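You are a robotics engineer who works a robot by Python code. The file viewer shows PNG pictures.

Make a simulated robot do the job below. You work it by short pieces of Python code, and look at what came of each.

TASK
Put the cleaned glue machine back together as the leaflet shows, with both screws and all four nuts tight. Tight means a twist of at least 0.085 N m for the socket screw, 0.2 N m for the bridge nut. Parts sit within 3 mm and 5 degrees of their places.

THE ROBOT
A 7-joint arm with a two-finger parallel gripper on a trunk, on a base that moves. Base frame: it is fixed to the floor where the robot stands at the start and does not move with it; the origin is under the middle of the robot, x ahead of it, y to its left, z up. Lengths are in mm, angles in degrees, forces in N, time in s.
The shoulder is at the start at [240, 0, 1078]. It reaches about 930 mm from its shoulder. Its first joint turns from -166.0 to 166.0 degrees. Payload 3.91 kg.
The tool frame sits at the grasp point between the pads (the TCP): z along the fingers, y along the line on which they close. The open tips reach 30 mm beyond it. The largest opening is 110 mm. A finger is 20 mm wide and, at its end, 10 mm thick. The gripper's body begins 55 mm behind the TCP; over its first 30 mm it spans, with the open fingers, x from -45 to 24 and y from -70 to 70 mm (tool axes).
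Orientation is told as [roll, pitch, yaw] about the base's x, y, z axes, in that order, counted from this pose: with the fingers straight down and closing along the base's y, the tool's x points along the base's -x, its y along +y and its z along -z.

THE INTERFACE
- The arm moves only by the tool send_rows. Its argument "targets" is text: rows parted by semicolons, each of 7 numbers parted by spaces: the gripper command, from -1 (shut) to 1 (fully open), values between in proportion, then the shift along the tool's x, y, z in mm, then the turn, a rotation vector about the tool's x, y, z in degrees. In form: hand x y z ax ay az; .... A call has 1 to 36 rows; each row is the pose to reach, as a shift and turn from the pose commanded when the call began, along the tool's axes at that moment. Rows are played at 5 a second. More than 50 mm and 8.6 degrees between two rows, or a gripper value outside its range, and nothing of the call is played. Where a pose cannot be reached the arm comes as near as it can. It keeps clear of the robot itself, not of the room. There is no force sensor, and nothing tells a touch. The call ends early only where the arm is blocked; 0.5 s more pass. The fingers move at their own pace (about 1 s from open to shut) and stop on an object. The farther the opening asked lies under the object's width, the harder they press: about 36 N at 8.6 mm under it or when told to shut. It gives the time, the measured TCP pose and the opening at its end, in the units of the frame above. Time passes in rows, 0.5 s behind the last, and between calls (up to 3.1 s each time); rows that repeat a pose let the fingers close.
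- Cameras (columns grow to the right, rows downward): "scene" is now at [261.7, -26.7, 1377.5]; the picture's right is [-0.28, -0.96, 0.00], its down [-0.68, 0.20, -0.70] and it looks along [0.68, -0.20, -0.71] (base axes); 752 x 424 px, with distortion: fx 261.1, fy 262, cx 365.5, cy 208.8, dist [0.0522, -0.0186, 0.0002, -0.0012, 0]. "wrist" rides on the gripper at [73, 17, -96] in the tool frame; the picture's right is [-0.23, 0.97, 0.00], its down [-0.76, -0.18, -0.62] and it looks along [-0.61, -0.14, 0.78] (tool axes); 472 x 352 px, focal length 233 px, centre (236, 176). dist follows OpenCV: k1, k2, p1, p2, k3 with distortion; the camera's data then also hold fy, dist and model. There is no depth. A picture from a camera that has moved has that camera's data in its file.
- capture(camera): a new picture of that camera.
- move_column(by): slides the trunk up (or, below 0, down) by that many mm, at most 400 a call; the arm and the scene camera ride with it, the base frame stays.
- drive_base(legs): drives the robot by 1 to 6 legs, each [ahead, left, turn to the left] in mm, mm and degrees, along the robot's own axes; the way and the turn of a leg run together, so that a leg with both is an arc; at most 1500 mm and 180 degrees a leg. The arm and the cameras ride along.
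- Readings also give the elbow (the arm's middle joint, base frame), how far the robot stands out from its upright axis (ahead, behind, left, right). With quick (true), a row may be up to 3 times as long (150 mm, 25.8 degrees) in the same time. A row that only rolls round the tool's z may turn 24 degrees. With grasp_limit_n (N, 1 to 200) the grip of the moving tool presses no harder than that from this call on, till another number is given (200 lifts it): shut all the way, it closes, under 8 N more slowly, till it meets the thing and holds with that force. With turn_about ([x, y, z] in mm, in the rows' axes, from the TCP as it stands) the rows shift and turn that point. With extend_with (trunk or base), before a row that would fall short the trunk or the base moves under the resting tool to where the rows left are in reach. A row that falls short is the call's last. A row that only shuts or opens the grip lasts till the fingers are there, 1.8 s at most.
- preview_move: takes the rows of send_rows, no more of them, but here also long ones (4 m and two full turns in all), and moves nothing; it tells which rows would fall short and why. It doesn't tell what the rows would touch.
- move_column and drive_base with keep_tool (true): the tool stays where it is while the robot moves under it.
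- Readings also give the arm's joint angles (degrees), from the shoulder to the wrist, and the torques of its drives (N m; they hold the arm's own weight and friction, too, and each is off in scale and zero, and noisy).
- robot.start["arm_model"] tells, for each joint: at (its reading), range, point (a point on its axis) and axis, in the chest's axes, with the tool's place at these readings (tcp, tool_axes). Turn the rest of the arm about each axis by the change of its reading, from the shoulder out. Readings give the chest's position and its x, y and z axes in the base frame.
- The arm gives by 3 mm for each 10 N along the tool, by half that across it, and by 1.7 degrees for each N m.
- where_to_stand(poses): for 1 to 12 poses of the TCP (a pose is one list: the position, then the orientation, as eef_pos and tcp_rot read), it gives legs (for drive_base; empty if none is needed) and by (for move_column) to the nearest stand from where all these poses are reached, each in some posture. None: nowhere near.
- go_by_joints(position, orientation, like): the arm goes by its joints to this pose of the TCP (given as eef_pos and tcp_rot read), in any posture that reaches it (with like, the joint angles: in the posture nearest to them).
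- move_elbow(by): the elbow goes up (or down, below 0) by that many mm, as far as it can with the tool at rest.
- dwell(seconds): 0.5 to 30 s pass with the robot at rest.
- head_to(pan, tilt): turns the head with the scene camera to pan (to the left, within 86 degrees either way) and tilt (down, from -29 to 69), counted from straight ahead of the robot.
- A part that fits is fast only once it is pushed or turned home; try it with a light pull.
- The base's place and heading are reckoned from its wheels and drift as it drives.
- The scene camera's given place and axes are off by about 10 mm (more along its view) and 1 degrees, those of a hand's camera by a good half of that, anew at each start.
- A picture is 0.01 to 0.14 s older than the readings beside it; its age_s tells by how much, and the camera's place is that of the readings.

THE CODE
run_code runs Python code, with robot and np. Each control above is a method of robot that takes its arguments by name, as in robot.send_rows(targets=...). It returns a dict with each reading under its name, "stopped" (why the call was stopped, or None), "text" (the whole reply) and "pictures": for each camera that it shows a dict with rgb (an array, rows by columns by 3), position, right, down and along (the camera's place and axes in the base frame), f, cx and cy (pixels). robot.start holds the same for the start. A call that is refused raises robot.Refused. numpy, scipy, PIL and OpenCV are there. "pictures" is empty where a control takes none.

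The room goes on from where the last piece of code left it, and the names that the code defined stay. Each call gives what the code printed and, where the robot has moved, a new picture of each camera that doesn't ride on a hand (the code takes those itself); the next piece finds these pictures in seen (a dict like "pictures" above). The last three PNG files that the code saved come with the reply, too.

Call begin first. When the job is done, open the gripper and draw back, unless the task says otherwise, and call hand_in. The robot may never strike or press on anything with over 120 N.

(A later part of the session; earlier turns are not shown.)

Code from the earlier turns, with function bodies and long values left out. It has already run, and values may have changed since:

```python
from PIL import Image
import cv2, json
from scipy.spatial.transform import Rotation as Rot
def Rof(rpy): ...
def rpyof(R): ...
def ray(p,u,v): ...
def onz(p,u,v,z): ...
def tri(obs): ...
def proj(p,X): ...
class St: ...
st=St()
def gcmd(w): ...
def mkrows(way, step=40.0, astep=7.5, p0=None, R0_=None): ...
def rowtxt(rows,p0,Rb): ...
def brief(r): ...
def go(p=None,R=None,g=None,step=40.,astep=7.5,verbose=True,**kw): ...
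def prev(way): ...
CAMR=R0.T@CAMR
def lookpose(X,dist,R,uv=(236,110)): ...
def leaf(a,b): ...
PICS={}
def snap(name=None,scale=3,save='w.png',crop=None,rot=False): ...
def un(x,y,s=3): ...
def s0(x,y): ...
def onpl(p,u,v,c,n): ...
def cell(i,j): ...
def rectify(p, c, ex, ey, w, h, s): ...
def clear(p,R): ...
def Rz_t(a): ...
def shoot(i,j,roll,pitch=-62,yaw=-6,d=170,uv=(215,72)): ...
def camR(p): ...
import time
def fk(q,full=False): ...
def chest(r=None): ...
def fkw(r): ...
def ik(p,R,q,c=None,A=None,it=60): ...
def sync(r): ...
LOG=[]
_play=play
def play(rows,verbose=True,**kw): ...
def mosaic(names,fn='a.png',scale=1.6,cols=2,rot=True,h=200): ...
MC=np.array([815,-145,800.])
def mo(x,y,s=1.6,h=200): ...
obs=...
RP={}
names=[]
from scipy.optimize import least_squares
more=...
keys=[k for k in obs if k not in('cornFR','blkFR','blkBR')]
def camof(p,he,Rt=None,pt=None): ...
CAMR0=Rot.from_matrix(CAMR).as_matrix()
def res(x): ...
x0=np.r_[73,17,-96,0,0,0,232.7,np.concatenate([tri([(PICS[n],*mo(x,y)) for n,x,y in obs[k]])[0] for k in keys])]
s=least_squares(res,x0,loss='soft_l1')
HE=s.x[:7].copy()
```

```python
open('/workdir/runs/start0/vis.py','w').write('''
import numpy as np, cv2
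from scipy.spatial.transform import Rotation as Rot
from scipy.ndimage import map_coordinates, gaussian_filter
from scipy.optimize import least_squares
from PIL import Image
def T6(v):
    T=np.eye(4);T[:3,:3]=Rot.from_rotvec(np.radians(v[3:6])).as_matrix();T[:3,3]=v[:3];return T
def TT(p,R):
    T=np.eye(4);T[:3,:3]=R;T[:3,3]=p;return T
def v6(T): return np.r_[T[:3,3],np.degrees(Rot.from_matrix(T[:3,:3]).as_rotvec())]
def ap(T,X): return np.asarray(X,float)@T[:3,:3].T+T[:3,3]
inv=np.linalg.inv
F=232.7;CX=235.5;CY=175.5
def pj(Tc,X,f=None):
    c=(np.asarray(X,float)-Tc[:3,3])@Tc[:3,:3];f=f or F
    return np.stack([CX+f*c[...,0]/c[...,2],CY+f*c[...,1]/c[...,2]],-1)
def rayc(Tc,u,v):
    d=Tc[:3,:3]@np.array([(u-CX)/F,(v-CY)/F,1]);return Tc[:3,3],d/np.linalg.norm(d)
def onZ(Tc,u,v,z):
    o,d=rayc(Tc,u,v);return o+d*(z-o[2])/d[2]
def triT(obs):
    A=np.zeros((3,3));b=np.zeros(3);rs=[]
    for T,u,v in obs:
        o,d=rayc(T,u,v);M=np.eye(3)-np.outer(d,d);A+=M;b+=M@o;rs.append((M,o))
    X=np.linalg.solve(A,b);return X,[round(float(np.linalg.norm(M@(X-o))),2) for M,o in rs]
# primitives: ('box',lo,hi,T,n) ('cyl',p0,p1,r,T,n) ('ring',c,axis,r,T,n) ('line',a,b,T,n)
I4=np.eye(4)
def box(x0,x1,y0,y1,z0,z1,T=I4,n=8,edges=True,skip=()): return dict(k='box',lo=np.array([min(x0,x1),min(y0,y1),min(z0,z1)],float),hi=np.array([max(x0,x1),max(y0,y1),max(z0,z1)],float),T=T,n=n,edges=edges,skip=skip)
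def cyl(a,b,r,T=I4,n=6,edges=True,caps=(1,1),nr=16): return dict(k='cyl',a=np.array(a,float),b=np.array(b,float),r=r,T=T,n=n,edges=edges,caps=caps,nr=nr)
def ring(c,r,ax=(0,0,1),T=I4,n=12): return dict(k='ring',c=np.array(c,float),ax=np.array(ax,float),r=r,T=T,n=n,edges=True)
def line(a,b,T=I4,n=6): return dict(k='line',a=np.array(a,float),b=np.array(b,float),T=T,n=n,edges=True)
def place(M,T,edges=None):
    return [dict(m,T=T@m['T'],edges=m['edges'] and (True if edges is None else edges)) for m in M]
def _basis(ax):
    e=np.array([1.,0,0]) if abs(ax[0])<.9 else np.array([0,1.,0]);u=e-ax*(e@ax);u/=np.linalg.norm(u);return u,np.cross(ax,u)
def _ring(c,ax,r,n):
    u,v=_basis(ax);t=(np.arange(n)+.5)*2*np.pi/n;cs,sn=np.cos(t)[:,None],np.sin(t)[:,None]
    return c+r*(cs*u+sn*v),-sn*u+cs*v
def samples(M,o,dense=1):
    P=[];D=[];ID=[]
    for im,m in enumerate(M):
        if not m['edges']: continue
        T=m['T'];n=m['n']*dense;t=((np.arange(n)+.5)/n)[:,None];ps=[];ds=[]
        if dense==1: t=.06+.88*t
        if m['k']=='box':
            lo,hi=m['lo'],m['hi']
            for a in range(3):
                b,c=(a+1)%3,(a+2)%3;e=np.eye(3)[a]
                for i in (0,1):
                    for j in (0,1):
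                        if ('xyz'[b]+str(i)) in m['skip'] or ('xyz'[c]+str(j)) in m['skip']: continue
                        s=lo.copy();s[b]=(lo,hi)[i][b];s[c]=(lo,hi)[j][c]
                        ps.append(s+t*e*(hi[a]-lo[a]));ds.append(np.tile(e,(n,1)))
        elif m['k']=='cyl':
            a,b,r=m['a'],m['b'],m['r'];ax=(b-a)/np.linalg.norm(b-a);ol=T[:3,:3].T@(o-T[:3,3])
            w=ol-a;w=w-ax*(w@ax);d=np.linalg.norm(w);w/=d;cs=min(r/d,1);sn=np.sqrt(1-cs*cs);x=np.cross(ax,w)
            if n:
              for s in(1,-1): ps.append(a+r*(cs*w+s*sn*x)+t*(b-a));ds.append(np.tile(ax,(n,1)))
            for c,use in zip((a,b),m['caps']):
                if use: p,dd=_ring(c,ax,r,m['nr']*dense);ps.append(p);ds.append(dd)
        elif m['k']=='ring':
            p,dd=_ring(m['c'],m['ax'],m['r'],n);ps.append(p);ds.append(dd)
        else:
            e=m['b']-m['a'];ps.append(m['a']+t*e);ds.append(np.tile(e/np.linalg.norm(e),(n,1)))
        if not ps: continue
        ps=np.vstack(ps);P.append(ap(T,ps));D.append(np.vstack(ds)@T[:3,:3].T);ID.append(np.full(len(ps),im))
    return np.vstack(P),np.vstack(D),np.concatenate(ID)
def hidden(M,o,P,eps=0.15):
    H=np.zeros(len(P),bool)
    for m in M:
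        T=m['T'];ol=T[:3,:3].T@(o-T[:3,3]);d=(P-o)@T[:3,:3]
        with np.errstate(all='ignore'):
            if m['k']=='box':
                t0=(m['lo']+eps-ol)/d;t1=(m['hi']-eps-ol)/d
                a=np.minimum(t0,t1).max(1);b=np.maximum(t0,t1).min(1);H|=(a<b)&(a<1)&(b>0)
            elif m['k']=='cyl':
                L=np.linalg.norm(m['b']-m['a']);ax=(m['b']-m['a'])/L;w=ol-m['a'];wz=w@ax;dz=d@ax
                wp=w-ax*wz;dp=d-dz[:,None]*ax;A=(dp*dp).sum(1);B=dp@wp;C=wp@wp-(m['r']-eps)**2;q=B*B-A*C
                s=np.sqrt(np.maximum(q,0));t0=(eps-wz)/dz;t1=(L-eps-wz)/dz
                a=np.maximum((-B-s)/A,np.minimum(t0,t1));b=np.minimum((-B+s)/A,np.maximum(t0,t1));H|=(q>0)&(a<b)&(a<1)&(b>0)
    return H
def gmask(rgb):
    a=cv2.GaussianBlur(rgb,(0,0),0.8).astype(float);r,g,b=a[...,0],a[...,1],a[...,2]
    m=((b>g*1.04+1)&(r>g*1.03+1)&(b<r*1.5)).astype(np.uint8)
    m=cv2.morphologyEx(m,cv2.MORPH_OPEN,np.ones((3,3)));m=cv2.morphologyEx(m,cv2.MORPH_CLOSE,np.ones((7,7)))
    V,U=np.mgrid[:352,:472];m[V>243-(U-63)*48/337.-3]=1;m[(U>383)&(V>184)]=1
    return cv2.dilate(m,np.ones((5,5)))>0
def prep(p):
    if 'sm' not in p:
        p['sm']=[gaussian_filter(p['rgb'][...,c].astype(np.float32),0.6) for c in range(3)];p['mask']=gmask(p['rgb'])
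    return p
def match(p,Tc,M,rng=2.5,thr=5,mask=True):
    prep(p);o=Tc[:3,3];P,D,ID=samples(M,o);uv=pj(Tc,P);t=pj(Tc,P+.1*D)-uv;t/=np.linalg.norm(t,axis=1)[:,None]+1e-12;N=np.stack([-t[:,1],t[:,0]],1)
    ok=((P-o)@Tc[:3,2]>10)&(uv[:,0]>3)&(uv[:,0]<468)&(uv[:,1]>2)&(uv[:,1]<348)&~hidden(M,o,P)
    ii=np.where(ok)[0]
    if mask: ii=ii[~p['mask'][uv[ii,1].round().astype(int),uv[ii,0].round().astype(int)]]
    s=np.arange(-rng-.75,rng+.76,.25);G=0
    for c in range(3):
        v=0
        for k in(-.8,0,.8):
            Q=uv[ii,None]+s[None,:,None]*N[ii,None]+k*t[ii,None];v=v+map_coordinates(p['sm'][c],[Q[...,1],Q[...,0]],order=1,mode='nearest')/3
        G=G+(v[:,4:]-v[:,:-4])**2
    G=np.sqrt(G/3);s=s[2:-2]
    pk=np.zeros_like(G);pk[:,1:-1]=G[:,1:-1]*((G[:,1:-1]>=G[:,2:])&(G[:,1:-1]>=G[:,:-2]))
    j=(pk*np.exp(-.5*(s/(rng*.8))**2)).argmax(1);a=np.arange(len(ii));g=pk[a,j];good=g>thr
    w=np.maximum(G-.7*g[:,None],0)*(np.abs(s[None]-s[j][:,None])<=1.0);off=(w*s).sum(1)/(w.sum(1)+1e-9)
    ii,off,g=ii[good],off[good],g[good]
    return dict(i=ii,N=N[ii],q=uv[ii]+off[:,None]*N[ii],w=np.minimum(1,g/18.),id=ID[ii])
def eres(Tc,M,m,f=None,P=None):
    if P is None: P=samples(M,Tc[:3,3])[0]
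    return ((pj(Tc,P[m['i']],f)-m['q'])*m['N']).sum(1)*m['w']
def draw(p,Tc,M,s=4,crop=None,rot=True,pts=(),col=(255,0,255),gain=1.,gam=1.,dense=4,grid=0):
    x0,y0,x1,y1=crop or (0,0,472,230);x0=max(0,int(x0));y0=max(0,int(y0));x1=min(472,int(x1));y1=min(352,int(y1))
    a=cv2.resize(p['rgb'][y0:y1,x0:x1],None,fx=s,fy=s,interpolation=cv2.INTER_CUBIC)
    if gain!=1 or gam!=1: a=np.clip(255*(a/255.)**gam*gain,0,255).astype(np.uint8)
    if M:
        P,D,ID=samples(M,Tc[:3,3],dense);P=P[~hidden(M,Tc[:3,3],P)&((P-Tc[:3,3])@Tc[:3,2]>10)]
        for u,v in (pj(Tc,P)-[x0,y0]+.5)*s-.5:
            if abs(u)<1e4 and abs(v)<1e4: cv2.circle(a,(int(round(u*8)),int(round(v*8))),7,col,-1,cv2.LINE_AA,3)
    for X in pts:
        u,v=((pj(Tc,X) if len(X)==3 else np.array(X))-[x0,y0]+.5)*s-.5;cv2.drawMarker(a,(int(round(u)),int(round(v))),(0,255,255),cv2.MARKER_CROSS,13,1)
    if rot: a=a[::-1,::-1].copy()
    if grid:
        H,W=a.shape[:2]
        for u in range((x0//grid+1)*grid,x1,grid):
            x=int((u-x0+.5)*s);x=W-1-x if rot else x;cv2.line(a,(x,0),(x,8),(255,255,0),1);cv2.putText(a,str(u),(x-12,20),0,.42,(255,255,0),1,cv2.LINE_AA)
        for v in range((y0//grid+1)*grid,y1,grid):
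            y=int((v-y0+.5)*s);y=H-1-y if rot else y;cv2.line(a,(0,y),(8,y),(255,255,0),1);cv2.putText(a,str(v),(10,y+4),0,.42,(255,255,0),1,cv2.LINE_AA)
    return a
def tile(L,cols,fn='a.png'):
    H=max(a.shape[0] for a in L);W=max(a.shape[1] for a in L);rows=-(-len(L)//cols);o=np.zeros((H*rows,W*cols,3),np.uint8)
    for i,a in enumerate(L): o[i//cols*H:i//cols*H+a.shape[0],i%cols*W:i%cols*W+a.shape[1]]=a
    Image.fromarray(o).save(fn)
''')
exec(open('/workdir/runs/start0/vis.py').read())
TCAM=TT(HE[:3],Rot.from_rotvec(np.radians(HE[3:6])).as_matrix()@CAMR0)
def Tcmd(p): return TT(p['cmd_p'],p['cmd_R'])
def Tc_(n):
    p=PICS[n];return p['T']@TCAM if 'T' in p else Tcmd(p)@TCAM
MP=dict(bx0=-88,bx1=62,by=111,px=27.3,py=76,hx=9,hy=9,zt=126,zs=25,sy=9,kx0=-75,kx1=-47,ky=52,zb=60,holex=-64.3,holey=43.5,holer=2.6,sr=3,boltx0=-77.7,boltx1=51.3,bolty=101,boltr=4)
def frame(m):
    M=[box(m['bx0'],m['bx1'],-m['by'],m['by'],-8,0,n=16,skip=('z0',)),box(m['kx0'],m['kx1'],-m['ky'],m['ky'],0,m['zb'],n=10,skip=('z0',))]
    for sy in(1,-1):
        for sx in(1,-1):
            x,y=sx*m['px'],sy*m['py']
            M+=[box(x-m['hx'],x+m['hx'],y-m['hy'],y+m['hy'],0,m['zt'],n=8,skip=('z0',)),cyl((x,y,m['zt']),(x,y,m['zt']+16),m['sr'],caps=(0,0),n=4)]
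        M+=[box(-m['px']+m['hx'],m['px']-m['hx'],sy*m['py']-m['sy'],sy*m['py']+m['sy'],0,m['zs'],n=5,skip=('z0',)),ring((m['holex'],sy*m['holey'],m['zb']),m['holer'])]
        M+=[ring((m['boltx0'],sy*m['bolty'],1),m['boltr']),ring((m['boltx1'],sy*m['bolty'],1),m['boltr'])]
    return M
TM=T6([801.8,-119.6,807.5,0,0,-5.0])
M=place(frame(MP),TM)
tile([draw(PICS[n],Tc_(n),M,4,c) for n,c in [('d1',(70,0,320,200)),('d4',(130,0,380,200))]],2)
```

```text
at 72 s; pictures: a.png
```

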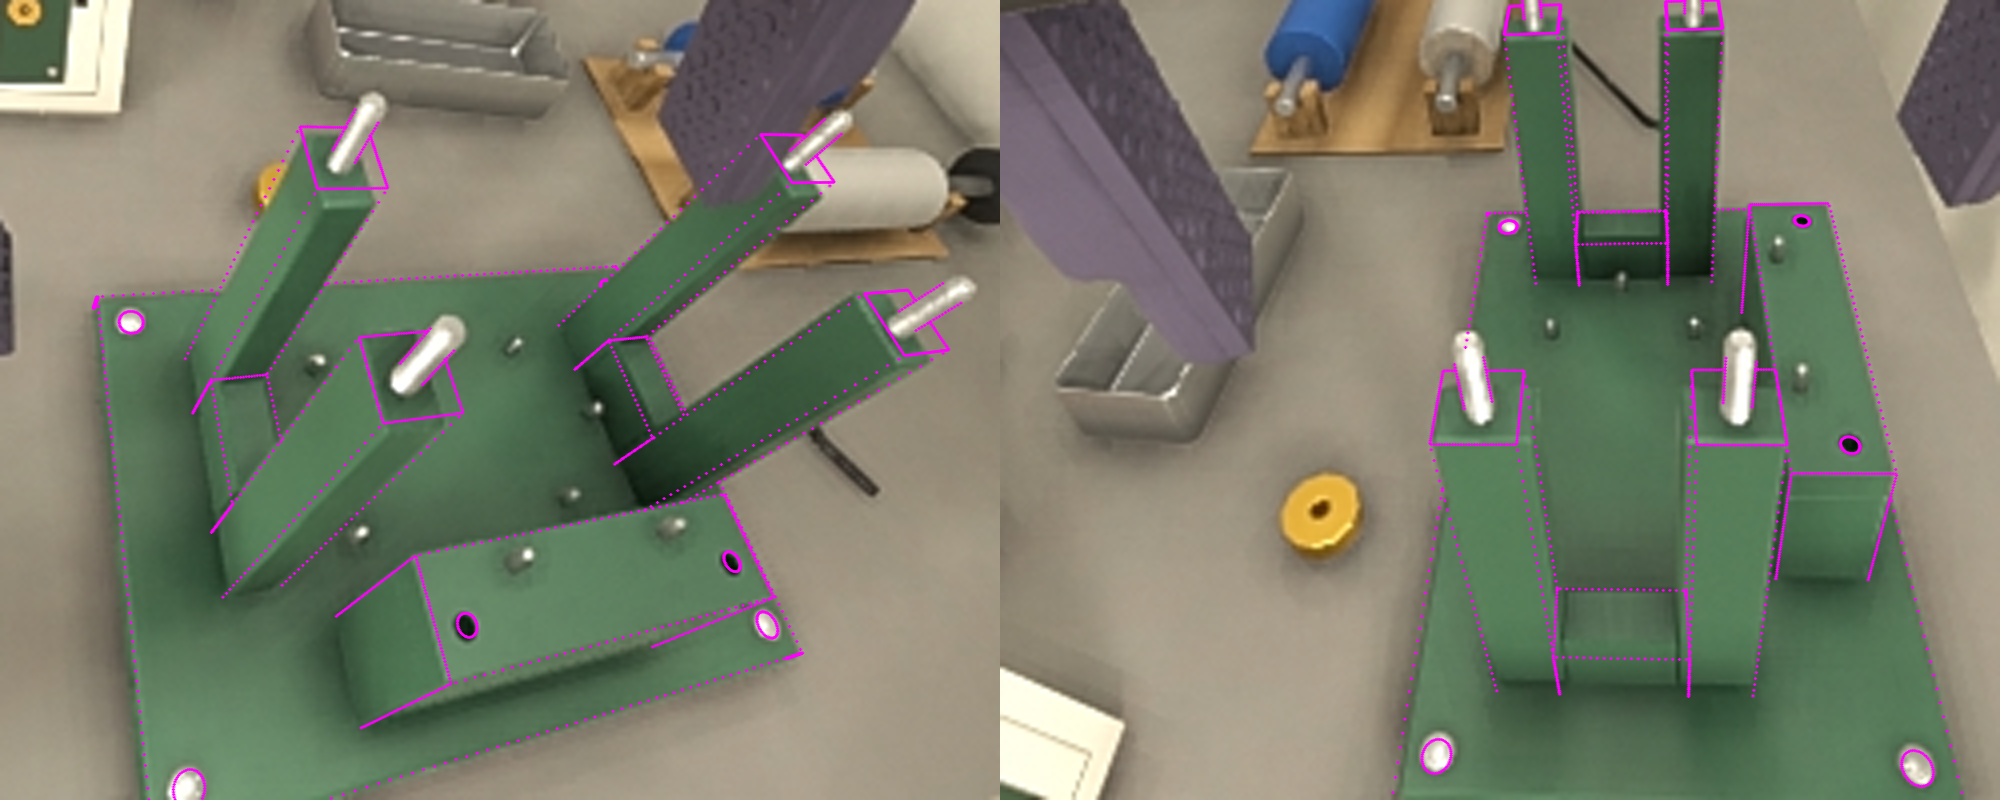

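```python
from scipy.sparse import lil_matrix
MP.update(zt=121.5,hx=9,hy=9)
CAL=['c%d'%i for i in range(5)]+['d%d'%i for i in range(6)]
def bundle(names,MP,TM,TCAM,free,rngs=(4,2.5,1.5),model=frame,fit_he=True,sp=0.6,sa=0.2,extra=None):
    dl={n:PICS[n].get('dl',np.zeros(6)) for n in names};f=F
    for rng in rngs:
        Ms=place(model(MP),TM);ms={n:match(PICS[n],Tcmd(PICS[n])@T6(dl[n])@TCAM,Ms,rng) for n in names}
        nf=len(free);ng=12+nf
        def unpack(x): 
            m=dict(MP);m.update({k:MP[k]+v for k,v in zip(free,x[12:ng])});return m,TM@T6(x[:6]),T6(x[6:12])@TCAM
        def one(n,M,tc,d): return np.r_[eres(Tcmd(PICS[n])@T6(d)@tc,M,ms[n])/0.35]
        x=np.r_[np.zeros(ng),np.concatenate([dl[n] for n in names])]
        for it in range(3):
            m,tm,tc=unpack(x);M=place(model(m),tm)
            r0=[one(n,M,tc,x[ng+6*i:ng+6*i+6]) for i,n in enumerate(names)];R_=np.concatenate(r0);J=np.zeros((len(R_),len(x)))
            for j in range(ng):
                y=x.copy();y[j]+=.01;m2,tm2,tc2=unpack(y);M2=place(model(m2),tm2)
                J[:,j]=(np.concatenate([one(n,M2,tc2,x[ng+6*i:ng+6*i+6]) for i,n in enumerate(names)])-R_)/.01
            o=0
            for i,n in enumerate(names):
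                for j in range(6):
                    d=x[ng+6*i:ng+6*i+6].copy();d[j]+=.01;J[o:o+len(r0[i]),ng+6*i+j]=(one(n,M,tc,d)-r0[i])/.01
                o+=len(r0[i])
            w=1/(1+(R_/1.5)**2)
            pr=np.r_[np.full(6,1/50.),np.full(6,1/20. if fit_he else 1e3),np.full(nf,1/3.),np.tile([1/sp]*3+[1/sa]*3,len(names))]
            H=J.T@(J*w[:,None])+np.diag(pr**2);g=J.T@(w*R_)+pr**2*x
            if extra is not None:
                e0=extra(tc);Je=np.zeros((len(e0),len(x)))
                for j in range(6,12):
                    y=x.copy();y[j]+=.01;Je[:,j]=(extra(unpack(y)[2])-e0)/.01
                H+=Je.T@Je;g+=Je.T@e0
            x-=np.linalg.solve(H,g)
        MP,TM,TCAM=unpack(x);dl={n:x[ng+6*i:ng+6*i+6] for i,n in enumerate(names)}
        print(rng,len(R_),'med',np.median(np.abs(R_))*.35)
    for n in names: PICS[n]['dl']=dl[n];PICS[n]['T']=Tcmd(PICS[n])@T6(dl[n])
    sd=np.sqrt(np.diag(np.linalg.inv(H)))
    print('TM',v6(TM),sd[:6]);print('cam',TCAM[:3,3],np.degrees(Rot.from_matrix(TCAM[:3,:3]@CAMR0.T).as_rotvec()),sd[6:12]);print({k:round(float(MP[k]),2) for k in free})
    return MP,TM,TCAM
free=[k for k in MP if k not in('px',)]+['px']
t0=time.time()
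MP,TM,TCAM=bundle(CAL,MP,TM,TCAM,free);print(time.time()-t0)
for n in CAL:
    p=PICS[n];print(n,p['T'][:3,3]-p['cmd_p'],p['dl'][3:],'|',p['eef']-p['cmd_p'],v6(inv(Tcmd(p))@TT(p['eef'],Rof(p['rot'])))[3:])
M=place(frame(MP),TM)
tile([draw(PICS[n],Tc_(n),M,4,c) for n,c in [('d1',(70,0,320,200)),('d4',(130,0,380,200))]],2)
```

```text
4 4185 med 0.27501744253083543
2.5 4213 med 0.21539944778927667
1.5 4089 med 0.1956790309295365
TM [ 801.95 -119.71  808.36    0.04   -0.16   -4.75] [0.34 0.34 1.11 0.07 0.07 0.16]
cam [  74.85   21.46 -103.11] [-0.23  0.14 -0.33] [0.64 0.34 2.84 0.07 0.07 0.16]
{'bx0': -87.98, 'bx1': 60.2, 'by': 109.8, 'py': 75.35, 'hx': 10.56, 'hy': 6.51, 'zt': 120.39, 'zs': 25.5, 'sy': 6.64, 'kx0': -74.12, 'kx1': -46.31, 'ky': 52.11, 'zb': 58.41, 'holex': -64.23, 'holey': 43.2, 'holer': 2.77, 'sr': 2.85, 'boltx0': -77.42, 'boltx1': 50.32, 'bolty': 100.46, 'boltr': 4.21, 'px': 26.33}
12.11567735671997
c0 [-0.55  0.75 -0.05] [ 0.02 -0.07  0.15] | [-0.15  2.08  0.21] [0.1 0.1 0.1]
c1 [ 0.38  0.43 -0.16] [ 0.2  -0.1   0.01] | [ 1.48  0.07 -0.09] [0.5 0.2 0.2]
c2 [0.02 0.42 0.75] [-0.09 -0.07 -0.01] | [ 0.88 -0.35  0.51] [ 0.2 -0.1  0.2]
c3 [-0.04 -0.08 -0.04] [-0.04  0.01 -0.09] | [ 1.43 -1.72 -0.99] [-0.2  0.1 -0.2]
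c4 [ 0.48  0.57 -0.6 ] [-0.14  0.04 -0.03] | [ 0.22 -0.65 -0.29] [-0.2  0.  -0.1]
d0 [-0.24 -0.75 -0.63] [ 0.02 -0.22 -0.05] | [ 0.29 -0.29  0.25] [-0.3  0.   0. ]
d1 [-0.01 -0.38 -0.45] [0.2  0.08 0.02] | [ 0.91 -0.21  0.3 ] [0.4  0.26 0.12]
d2 [ 0.36 -0.17  0.41] [-0.05  0.04 -0.  ] | [0.51 1.31 0.85] [-0.2   0.15  0.16]
d3 [ 0.23 -0.37 -0.46] [-0.04 -0.05 -0.19] | [ 0.46 -0.55  1.06] [ 0.1  0.2 -0. ]
d4 [-0.29  0.12  0.58] [-0.02  0.19  0.1 ] | [ 0.67 -0.95 -0.51] [ 0.1  0.1 -0. ]
d5 [-0.34 -0.54  0.65] [-0.06  0.14  0.09] | [ 0.01 -1.6   0.51] [-0.  -0.   0.2]
at 72 s; pictures: a.png
```

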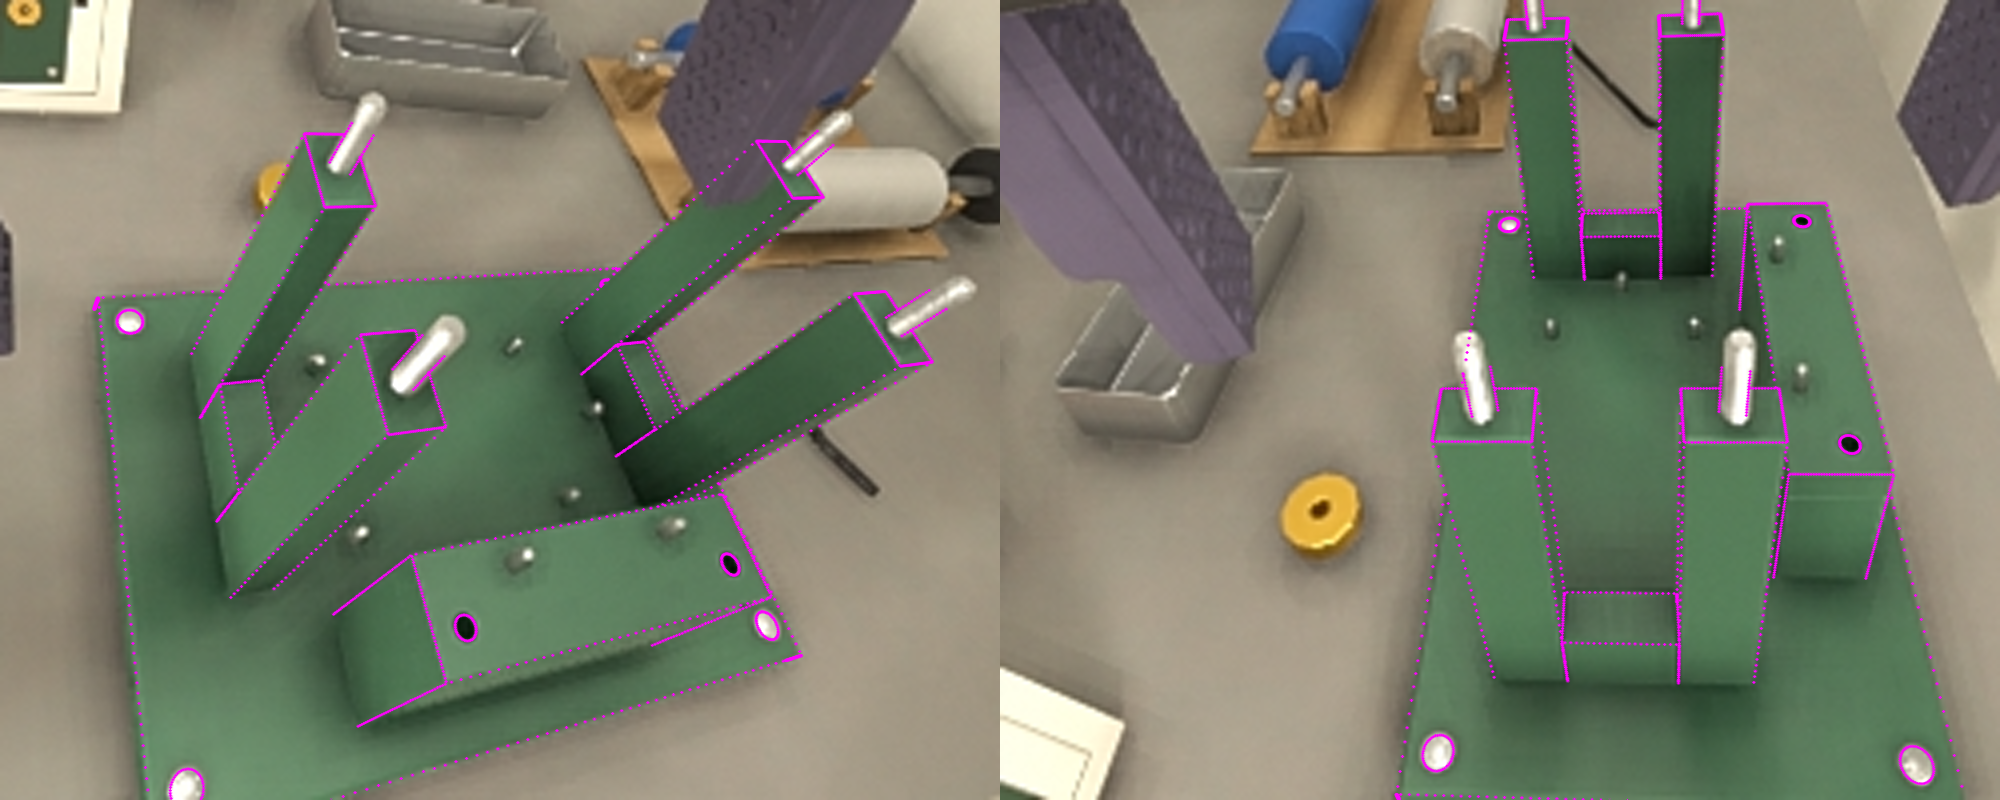

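```python
def grip(w,n=1,verbose=True,**kw):
    g=gcmd(w);r=play([(st.p,st.R,g)]*n,False,**kw)
    if verbose: print('open',r['opening'],'err',np.array(r['eef_pos'])-st.p)
    return r
go([760,-330,1040],Rof([0,0,-6]))
L=[]
for w in (110,80,50,25,10,0):
    grip(w);robot.dwell(seconds=.5);p=snap('f%d'%w,save=None)
    o=p['open']/2
    pts_=[(sx*10,sy*o,30) for sx in(1,-1) for sy in (1,-1)]
    L.append(draw(p,TCAM,None,3,(100,80,380,215),pts=pts_,gam=.7))
tile(L,2)
```

```text
t=76 pos=[760.5, -328.8, 1040.3] rot=[0.3, 0.1, -6.0] open=110.0 J=[-26.1, 108.5, 83.7, 124.7, -109.0, -84.8, -92.7] stopped=None err [0.5 1.2 0.3]
open 110.0 err [-0.3 -0.1  1.4]
open 79.9 err [-0.3 -0.1  1.4]
open 50.1 err [-0.3 -0.1  1.4]
open 24.9 err [-0.3 -0.1  1.4]
open 9.6 err [-0.3 -0.1  1.4]
open 0.2 err [-0.3 -0.1  1.4]
at 83 s; pictures: scene, a.png
```

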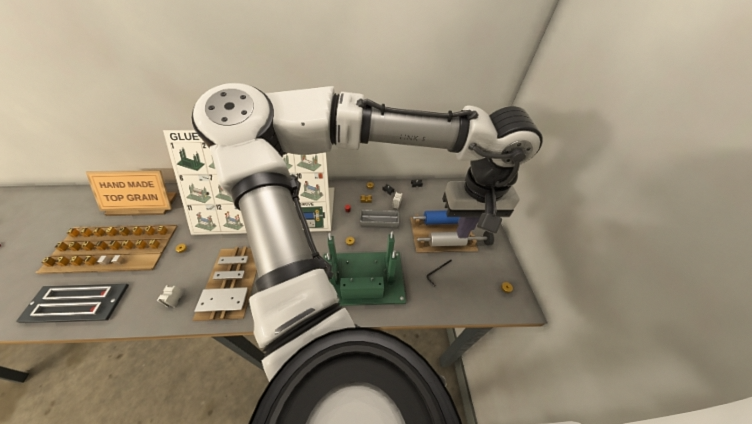

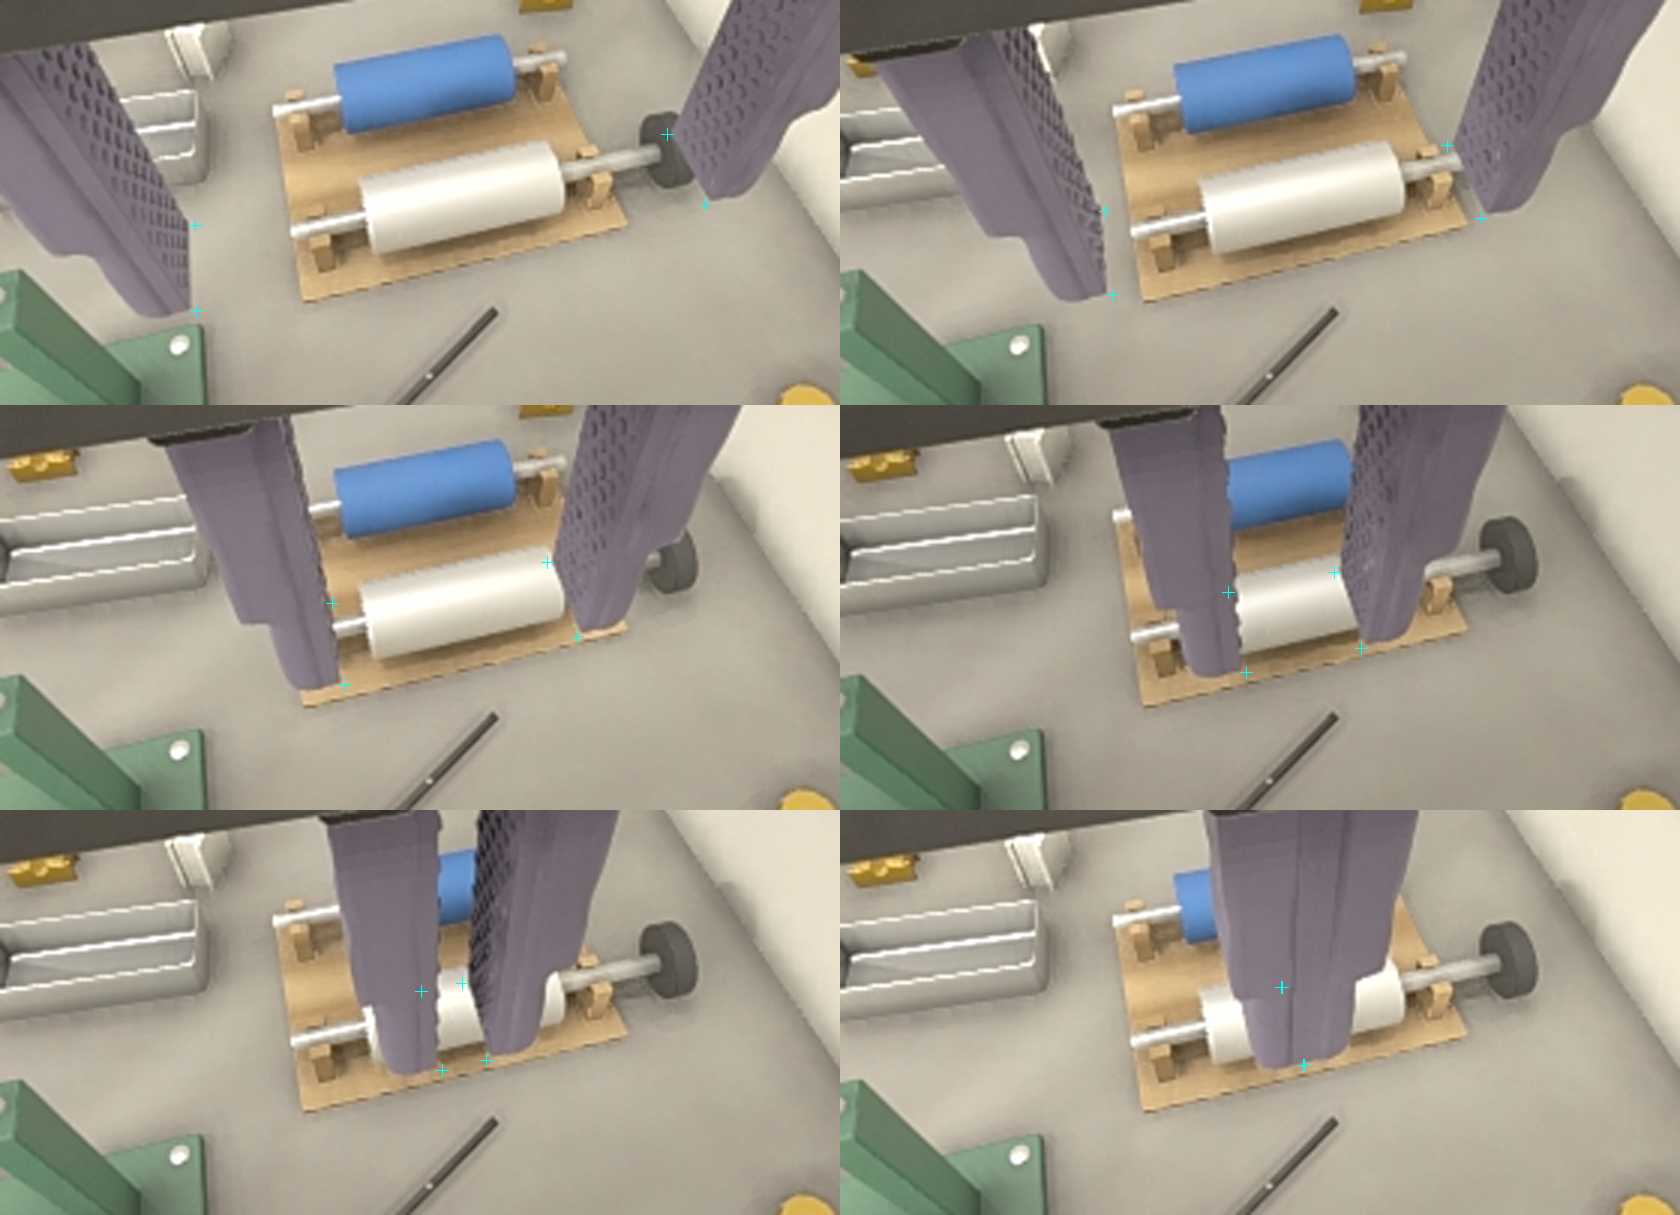

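```python
def fitp(views,model,par,free,rngs=(3,2,1.5),prior=3.,mask=True,verbose=True,thr=5,extra=None):
    # views: list of (pic,Tc); model(par,pic)->prims
    par=dict(par);p0=np.array([par[k] for k in free],float)
    pri=np.array([prior.get(k,3.) if isinstance(prior,dict) else prior for k in free],float)
    for rng in rngs:
        ms=[match(p,Tc,model(par,p),rng,thr=thr,mask=mask) for p,Tc in views]
        def f(x):
            q=dict(par);q.update(zip(free,x))
            return np.concatenate([eres(Tc,model(q,p),m) for (p,Tc),m in zip(views,ms)])/.35
        x=np.array([par[k] for k in free],float)
        for it in range(4):
            r0=f(x);J=np.stack([(f(x+.01*e)-r0)/.01 for e in np.eye(len(x))],1);w=1/(1+(r0/1.5)**2)
            H=J.T@(J*w[:,None])+np.diag(1/pri**2);x=x-np.linalg.solve(H,J.T@(w*r0)+(x-p0)/pri**2)
        par.update(zip(free,map(float,x)))
    sd=np.sqrt(np.diag(inv(H)))
    if verbose: print('n',len(r0),'med %.2f'%(np.median(np.abs(r0))*.35),' '.join('%s=%.2f(%.2f)'%(k,par[k],s) for k,s in zip(free,sd)))
    return par
def fing_edges(q,p):
    M=[];w=p['open']/2+q['d']
    for s in(1,-1):
        y=q['y0']+s*w
        if s==-1 or w>q['y0']+24:
            M+=[line((q['xa']+1,y,q['z']),(q['xb']-1,y,q['z']),n=12),line((q['xa'],y,-10),(q['xa'],y,q['z']-2),n=12)]
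        elif w<18: M+=[line((q['xb'],y,-10),(q['xb'],y,q['z']-2),n=12)]
        M+=[line((q['xb'],y+s*.5,q['z']),(q['xb'],y+s*5,q['z']),n=4)]
    return M
FV=[(PICS['f%d'%w],TCAM) for w in (110,80,50,25,10)]+[(PICS[n],TCAM) for n in ('c0','c3','d3','d0')]
fq=fitp(FV,fing_edges,dict(d=1.5,y0=0,xa=-10,xb=10,z=29.5),['d','y0','xa','xb','z'],mask=False,prior=5)
tile([draw(p,Tc,fing_edges(fq,p),6,c,gam=.7,dense=1) for (p,Tc),c in zip([FV[0],FV[0],FV[2],FV[4]],[(280,85,380,185),(100,115,200,215),(175,100,275,200),(175,100,275,200)])],2)
```

```text
n 470 med 0.15 d=0.80(0.04) y0=0.11(0.02) xa=-9.33(0.07) xb=10.06(0.06) z=28.93(0.11)
at 83 s; pictures: a.png
```

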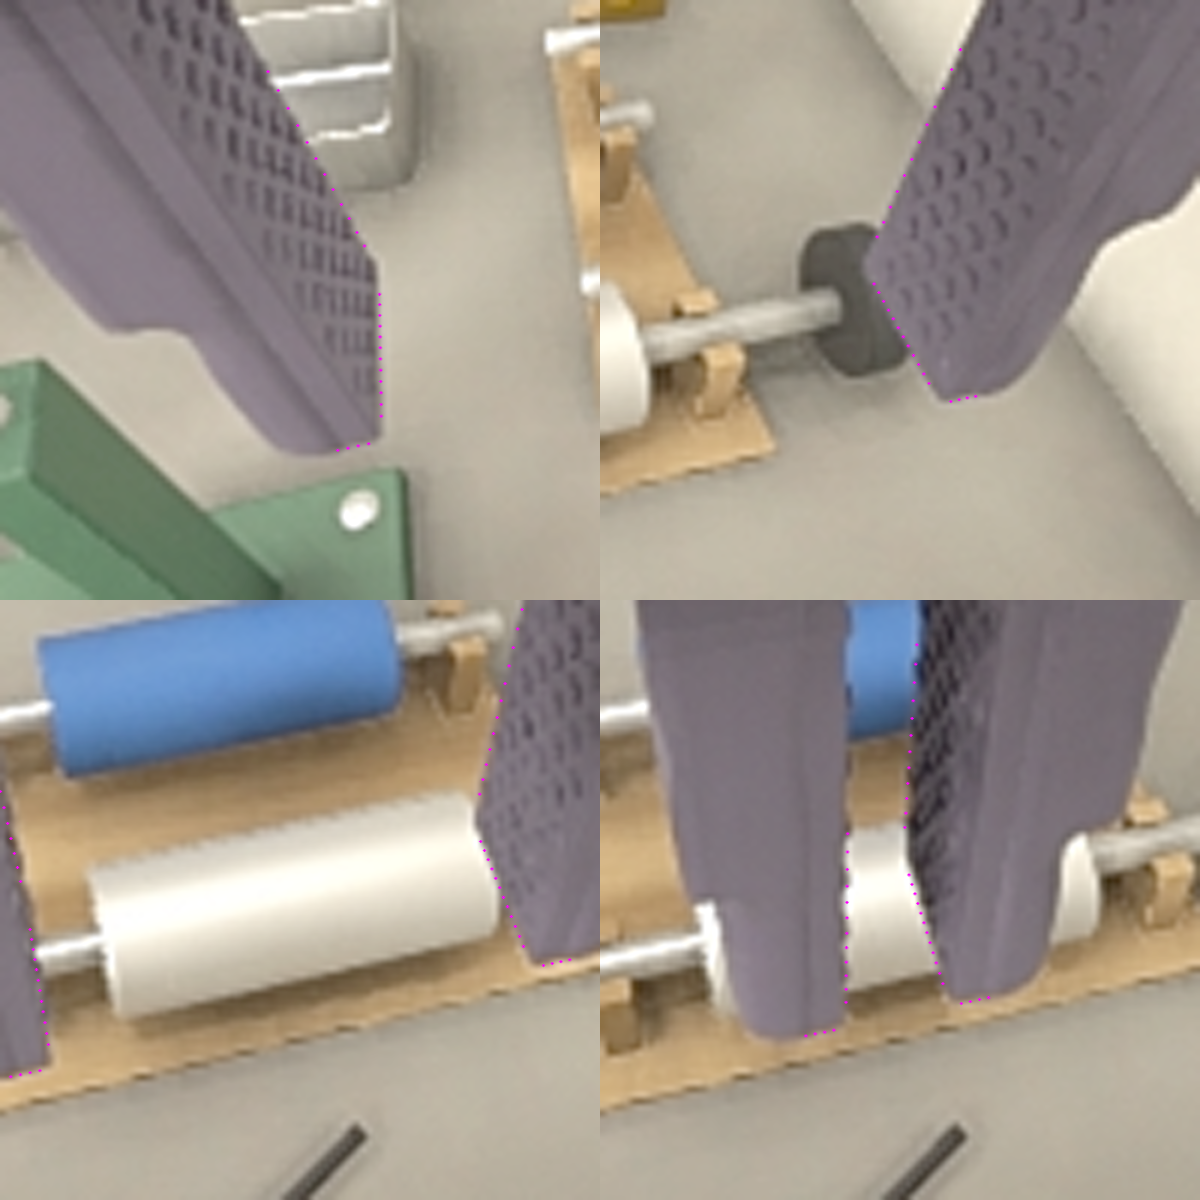

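```python
TCAM[:3,3]+=[-0.3,-0.1,0.7]
grip(110)
def look(name,p,rpy,check=True,step=40):
    R=Rof(rpy) if np.shape(rpy)==(3,) else rpy
    if check:
        t=prev([(p,R)])
        if 'every' not in t: print(name,t);return None
    go(p,R,verbose=False,step=step);st.last=robot.dwell(seconds=.5);return snap(name,save=None)
look('s0',[740,-400,1020],[0,0,-6])
look('s1',[900,-400,1020],[0,0,-6])
look('s2',[1000,-410,1020],[0,-10,-6])
look('s3',[1020,-230,1020],[0,-10,-6])
look('s4',[920,-220,1020],[0,0,-6])
look('s5',[780,60,1020],[0,0,-6])
look('s6',[800,220,1020],[0,0,-6])
look('s7',[870,330,1020],[0,0,-6])
mosaic([n for n in ['s%d'%i for i in range(8)] if n in PICS],scale=2,h=210)
```

```text
open 110.1 err [-0.3 -0.1  1.4]
at 99 s; pictures: scene, a.png
```

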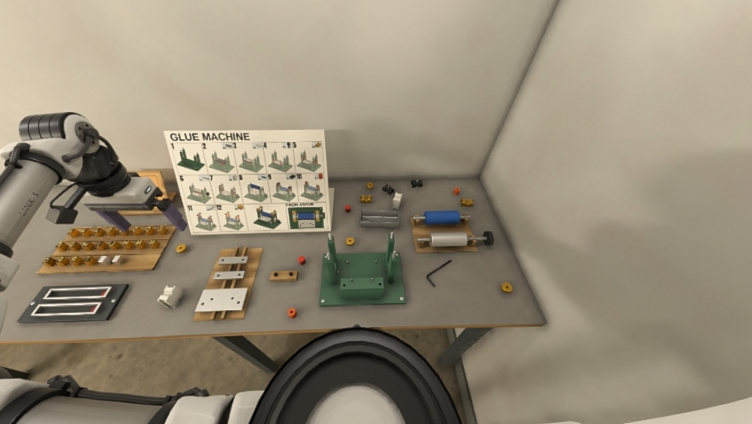

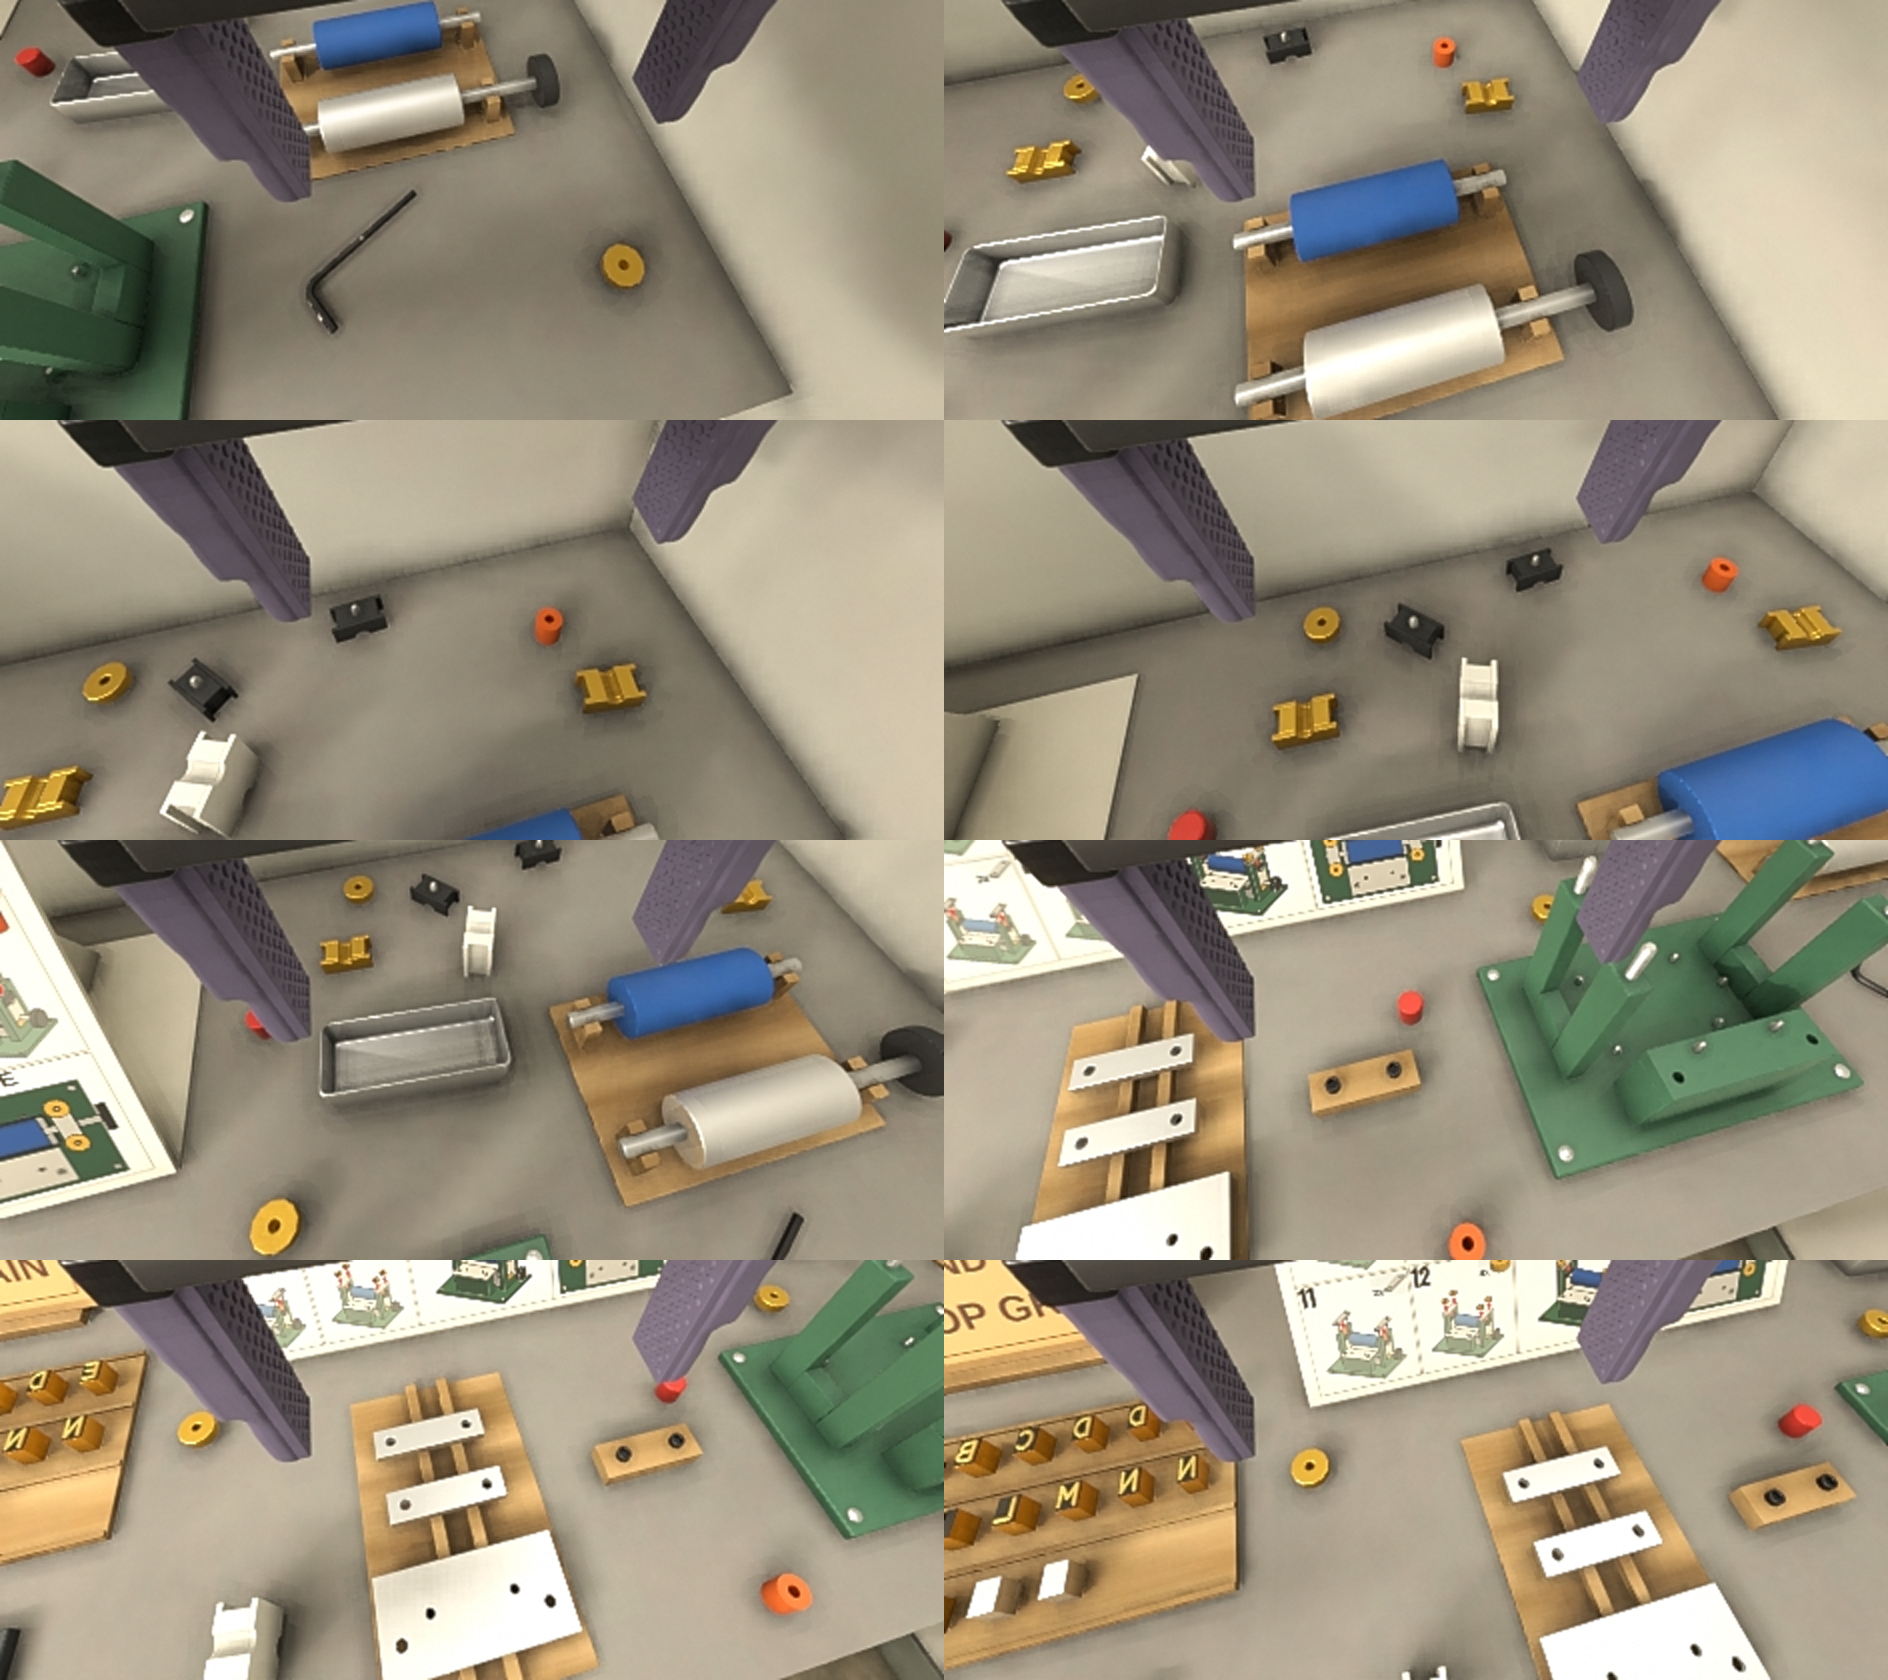

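```python
def m2(i,x,y): return (Tc_('s%d'%i),472-(x%944)/2-.5,210-(y%420)/2-.5)
TMi=inv(TM)
ROUGH={}
for k,o in {'wallcorner':[(2,631,528),(3,1753,490)],'orange2':[(1,1444,45),(2,548,618),(3,1724,567)],'brass2':[(1,1488,91),(2,611,683),(3,1800,622)],
 'black2pin':[(1,1287,35),(2,356,608),(3,1536,560)],'black1pin':[(2,194,681),(3,1413,621),(4,433,885)],'nut3':[(1,1079,87),(2,105,681),(3,1321,622),(4,358,886)],
 'brass1':[(1,1042,157),(3,1305,716),(4,346,951)],'white2':[(2,206,770),(3,1479,700),(4,480,938)],'nut2':[(4,274,1226),(6,771,1297)],'nut1':[(6,195,1428),(7,1309,1466)],
 'screwL':[(5,1332,1084),(6,622,1453),(7,1773,1496)],'screwR':[(5,1394,1070),(6,677,1440),(7,1826,1481)],'orange1':[(5,1467,1243),(6,793,1591)],
 'br1L':[(5,1089,1071),(6,390,1441),(7,1523,1483)],'br1R':[(5,1175,1051),(6,465,1423),(7,1599,1463)],'br2L':[(5,1081,1143),(6,405,1504),(7,1557,1554)],'br2R':[(5,1176,1119),(6,487,1484),(7,1638,1530)],
 'plDowR':[(5,1172,1239),(6,514,1588),(7,1696,1650)],'plScrR':[(5,1206,1252),(6,550,1601),(7,1738,1664)],'blueLend':[(1,1236,242),(4,572,1019)],'blueRend':[(0,479,17),(1,1504,176),(4,799,964)],'steelLend':[(1,1238,394),(4,624,1148)],
 'trayFR':[(1,1165,290),(4,510,1060)],'trayBR':[(1,1166,216),(4,494,998),(3,1508,803)],'keyend':[(0,413,193),(4,797,1215)]}.items():
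    X,e=triT([m2(*a) for a in o]);ROUGH[k]=X;print(k,X,ap(TMi,X),e)
for k,a,z in [('tblFR',(0,791,391),800),('wallR',(0,575,0),800),('wallR2',(1,1777,418),800),('wallB',(3,944,667),800),('nut4',(0,623,264),809),('white1',(6,238,1640),845),('keybend',(0,311,291),803),('keyshort',(0,335,330),803)]:
    X=onZ(*m2(*a),z);ROUGH[k]=X;print(k,X,ap(TMi,X))
```

```text
wallcorner [1140.89 -592.74  799.26] [ 376.93 -443.34   -9.79] [1.32, 1.32]
orange2 [1069.53 -477.23  821.2 ] [ 296.31 -334.12   12.29] [0.84, 0.94, 0.22]
brass2 [1018.17 -496.9   812.31] [ 246.73 -357.98    3.56] [0.37, 0.6, 0.47]
black2pin [1125.35 -351.07  820.33] [ 341.49 -203.77   11.19] [1.3, 1.17, 0.24]
black1pin [1104.94 -243.28  823.7 ] [312.22 -98.04  14.55] [0.6, 0.02, 0.62]
nut3 [1130.89 -182.08  815.49] [332.99 -34.91   6.23] [2.05, 0.45, 0.86, 1.58]
brass1 [1071.14 -160.86  812.16] [271.68 -18.71   3.06] [0.51, 0.31, 0.26]
white2 [1037.41 -260.95  833.65] [ 246.42 -121.23   24.7 ] [3.47, 1.38, 2.24]
nut2 [904.98 -93.44 812.49] [100.51  34.72   3.82] [1.21, 1.21]
nut1 [937.41 389.63 814.31] [ 92.82 518.81   5.27] [1.05, 1.05]
screwL [818.35 109.43 818.09] [ -2.61 229.72   9.55] [1.36, 0.57, 1.32]
screwR [814.38  68.75 818.12] [ -3.2  188.85   9.62] [1.76, 0.15, 1.62]
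orange1 [712.71  59.63 817.86] [-103.77  171.34    9.65] [0.43, 0.43]
br1L [878.32 258.27 818.21] [ 44.82 383.02   9.41] [1.58, 0.73, 1.26]
br1R [873.64 204.32 819.48] [ 44.64 328.87  10.73] [1.74, 1.0, 1.36]
br2L [832.91 258.69 818.43] [ -0.47 379.67   9.76] [1.42, 0.61, 1.27]
br2R [828.49 204.6  818.44] [ -0.39 325.4    9.81] [1.31, 0.48, 1.57]
plDowR [766.64 209.77 814.13] [-62.47 325.42   5.68] [1.06, 0.81, 0.97]
plScrR [754.27 192.63 814.21] [-73.38 307.33   5.8 ] [0.54, 0.72, 0.93]
blueLend [ 952.43 -296.28  833.72] [ 164.65 -163.48   25.03] [0.85, 0.85]
blueRend [ 938.19 -469.89  832.3 ] [ 164.85 -337.67   23.75] [1.78, 0.46, 1.35]
steelLend [ 873.64 -289.58  832.51] [  85.58 -163.33   24.05] [0.24, 0.24]
trayFR [ 943.65 -249.61  820.41] [ 152.01 -117.71   11.72] [1.58, 1.58]
trayBR [ 985.47 -254.15  829.67] [ 194.09 -118.75   20.86] [0.78, 1.06, 0.52]
keyend [ 812.97 -375.05  802.55] [  32.12 -253.56   -5.69] [1.02, 1.02]
tblFR [ 628.3  -548.58  800.  ] [-137.55 -441.78   -7.62]
wallR [ 957.4  -577.54  800.  ] [ 192.81 -443.39   -8.54]
wallR2 [ 770.85 -561.62  800.  ] [   5.59 -442.98   -8.02]
wallB [1200.6    84.77  800.  ] [380.32 236.79  -9.61]
nut4 [ 718.75 -490.2   809.  ] [ -52.22 -376.11    1.09]
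white1 [786.3  352.73 845.  ] [-54.63 469.54  36.41]
keybend [ 769.39 -296.8   803.  ] [ -17.79 -179.19   -5.17]
keyshort [ 742.5  -307.94  803.  ] [ -43.67 -192.51   -5.08]
at 99 s; pictures: none, as the robot has not moved
```

```python
go([800,60,1060],Rof([0,0,-5]),verbose=False)
robot.head_to(pan=-3,tilt=40)
GS=[]
for rpy,p in [([0,0,-95],[800,-100,1080]),([0,0,-5],[800,-100,1080]),([-45,0,-5],[780,-160,1150]),([0,0,85],[800,-100,1080])]:
    t=prev([(p,Rof(rpy))])
    if 'every' not in t: print(t);continue
    go(p,Rof(rpy),verbose=False);q=robot.capture(camera='scene')['pictures']['scene'];GS.append((q,TT(st.p,st.R)))
def sdraw(q,T,s=5,w=100,h=100,B=None):
    c=proj(q,ap(T,[0,0,-80]))[0];x0,y0=max(0,int(c[0]-w)),max(0,int(c[1]-h))
    a=cv2.resize(q['rgb'][y0:y0+2*h,x0:x0+2*w],None,fx=s,fy=s,interpolation=cv2.INTER_CUBIC)
    a=(255*(a/255.)**.7).astype(np.uint8)
    P=samples(place(B,T),q['position'],3)[0]
    for u,v in (proj(q,P)-[x0,y0]+.5)*s: cv2.circle(a,(int(u),int(v)),1,(255,0,255),-1)
    return a
GB=[box(-45,24,-70,70,-85,-55),box(-10,10,55,65,-55,30),box(-10,10,-55,-65,-55,30),box(-21,21,-21,21,-23,0,T=TCAM)]
tile([sdraw(q,T,4,100,90,GB) for q,T in GS],2)
```

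```text
at 113 s; pictures: scene, a.png
```

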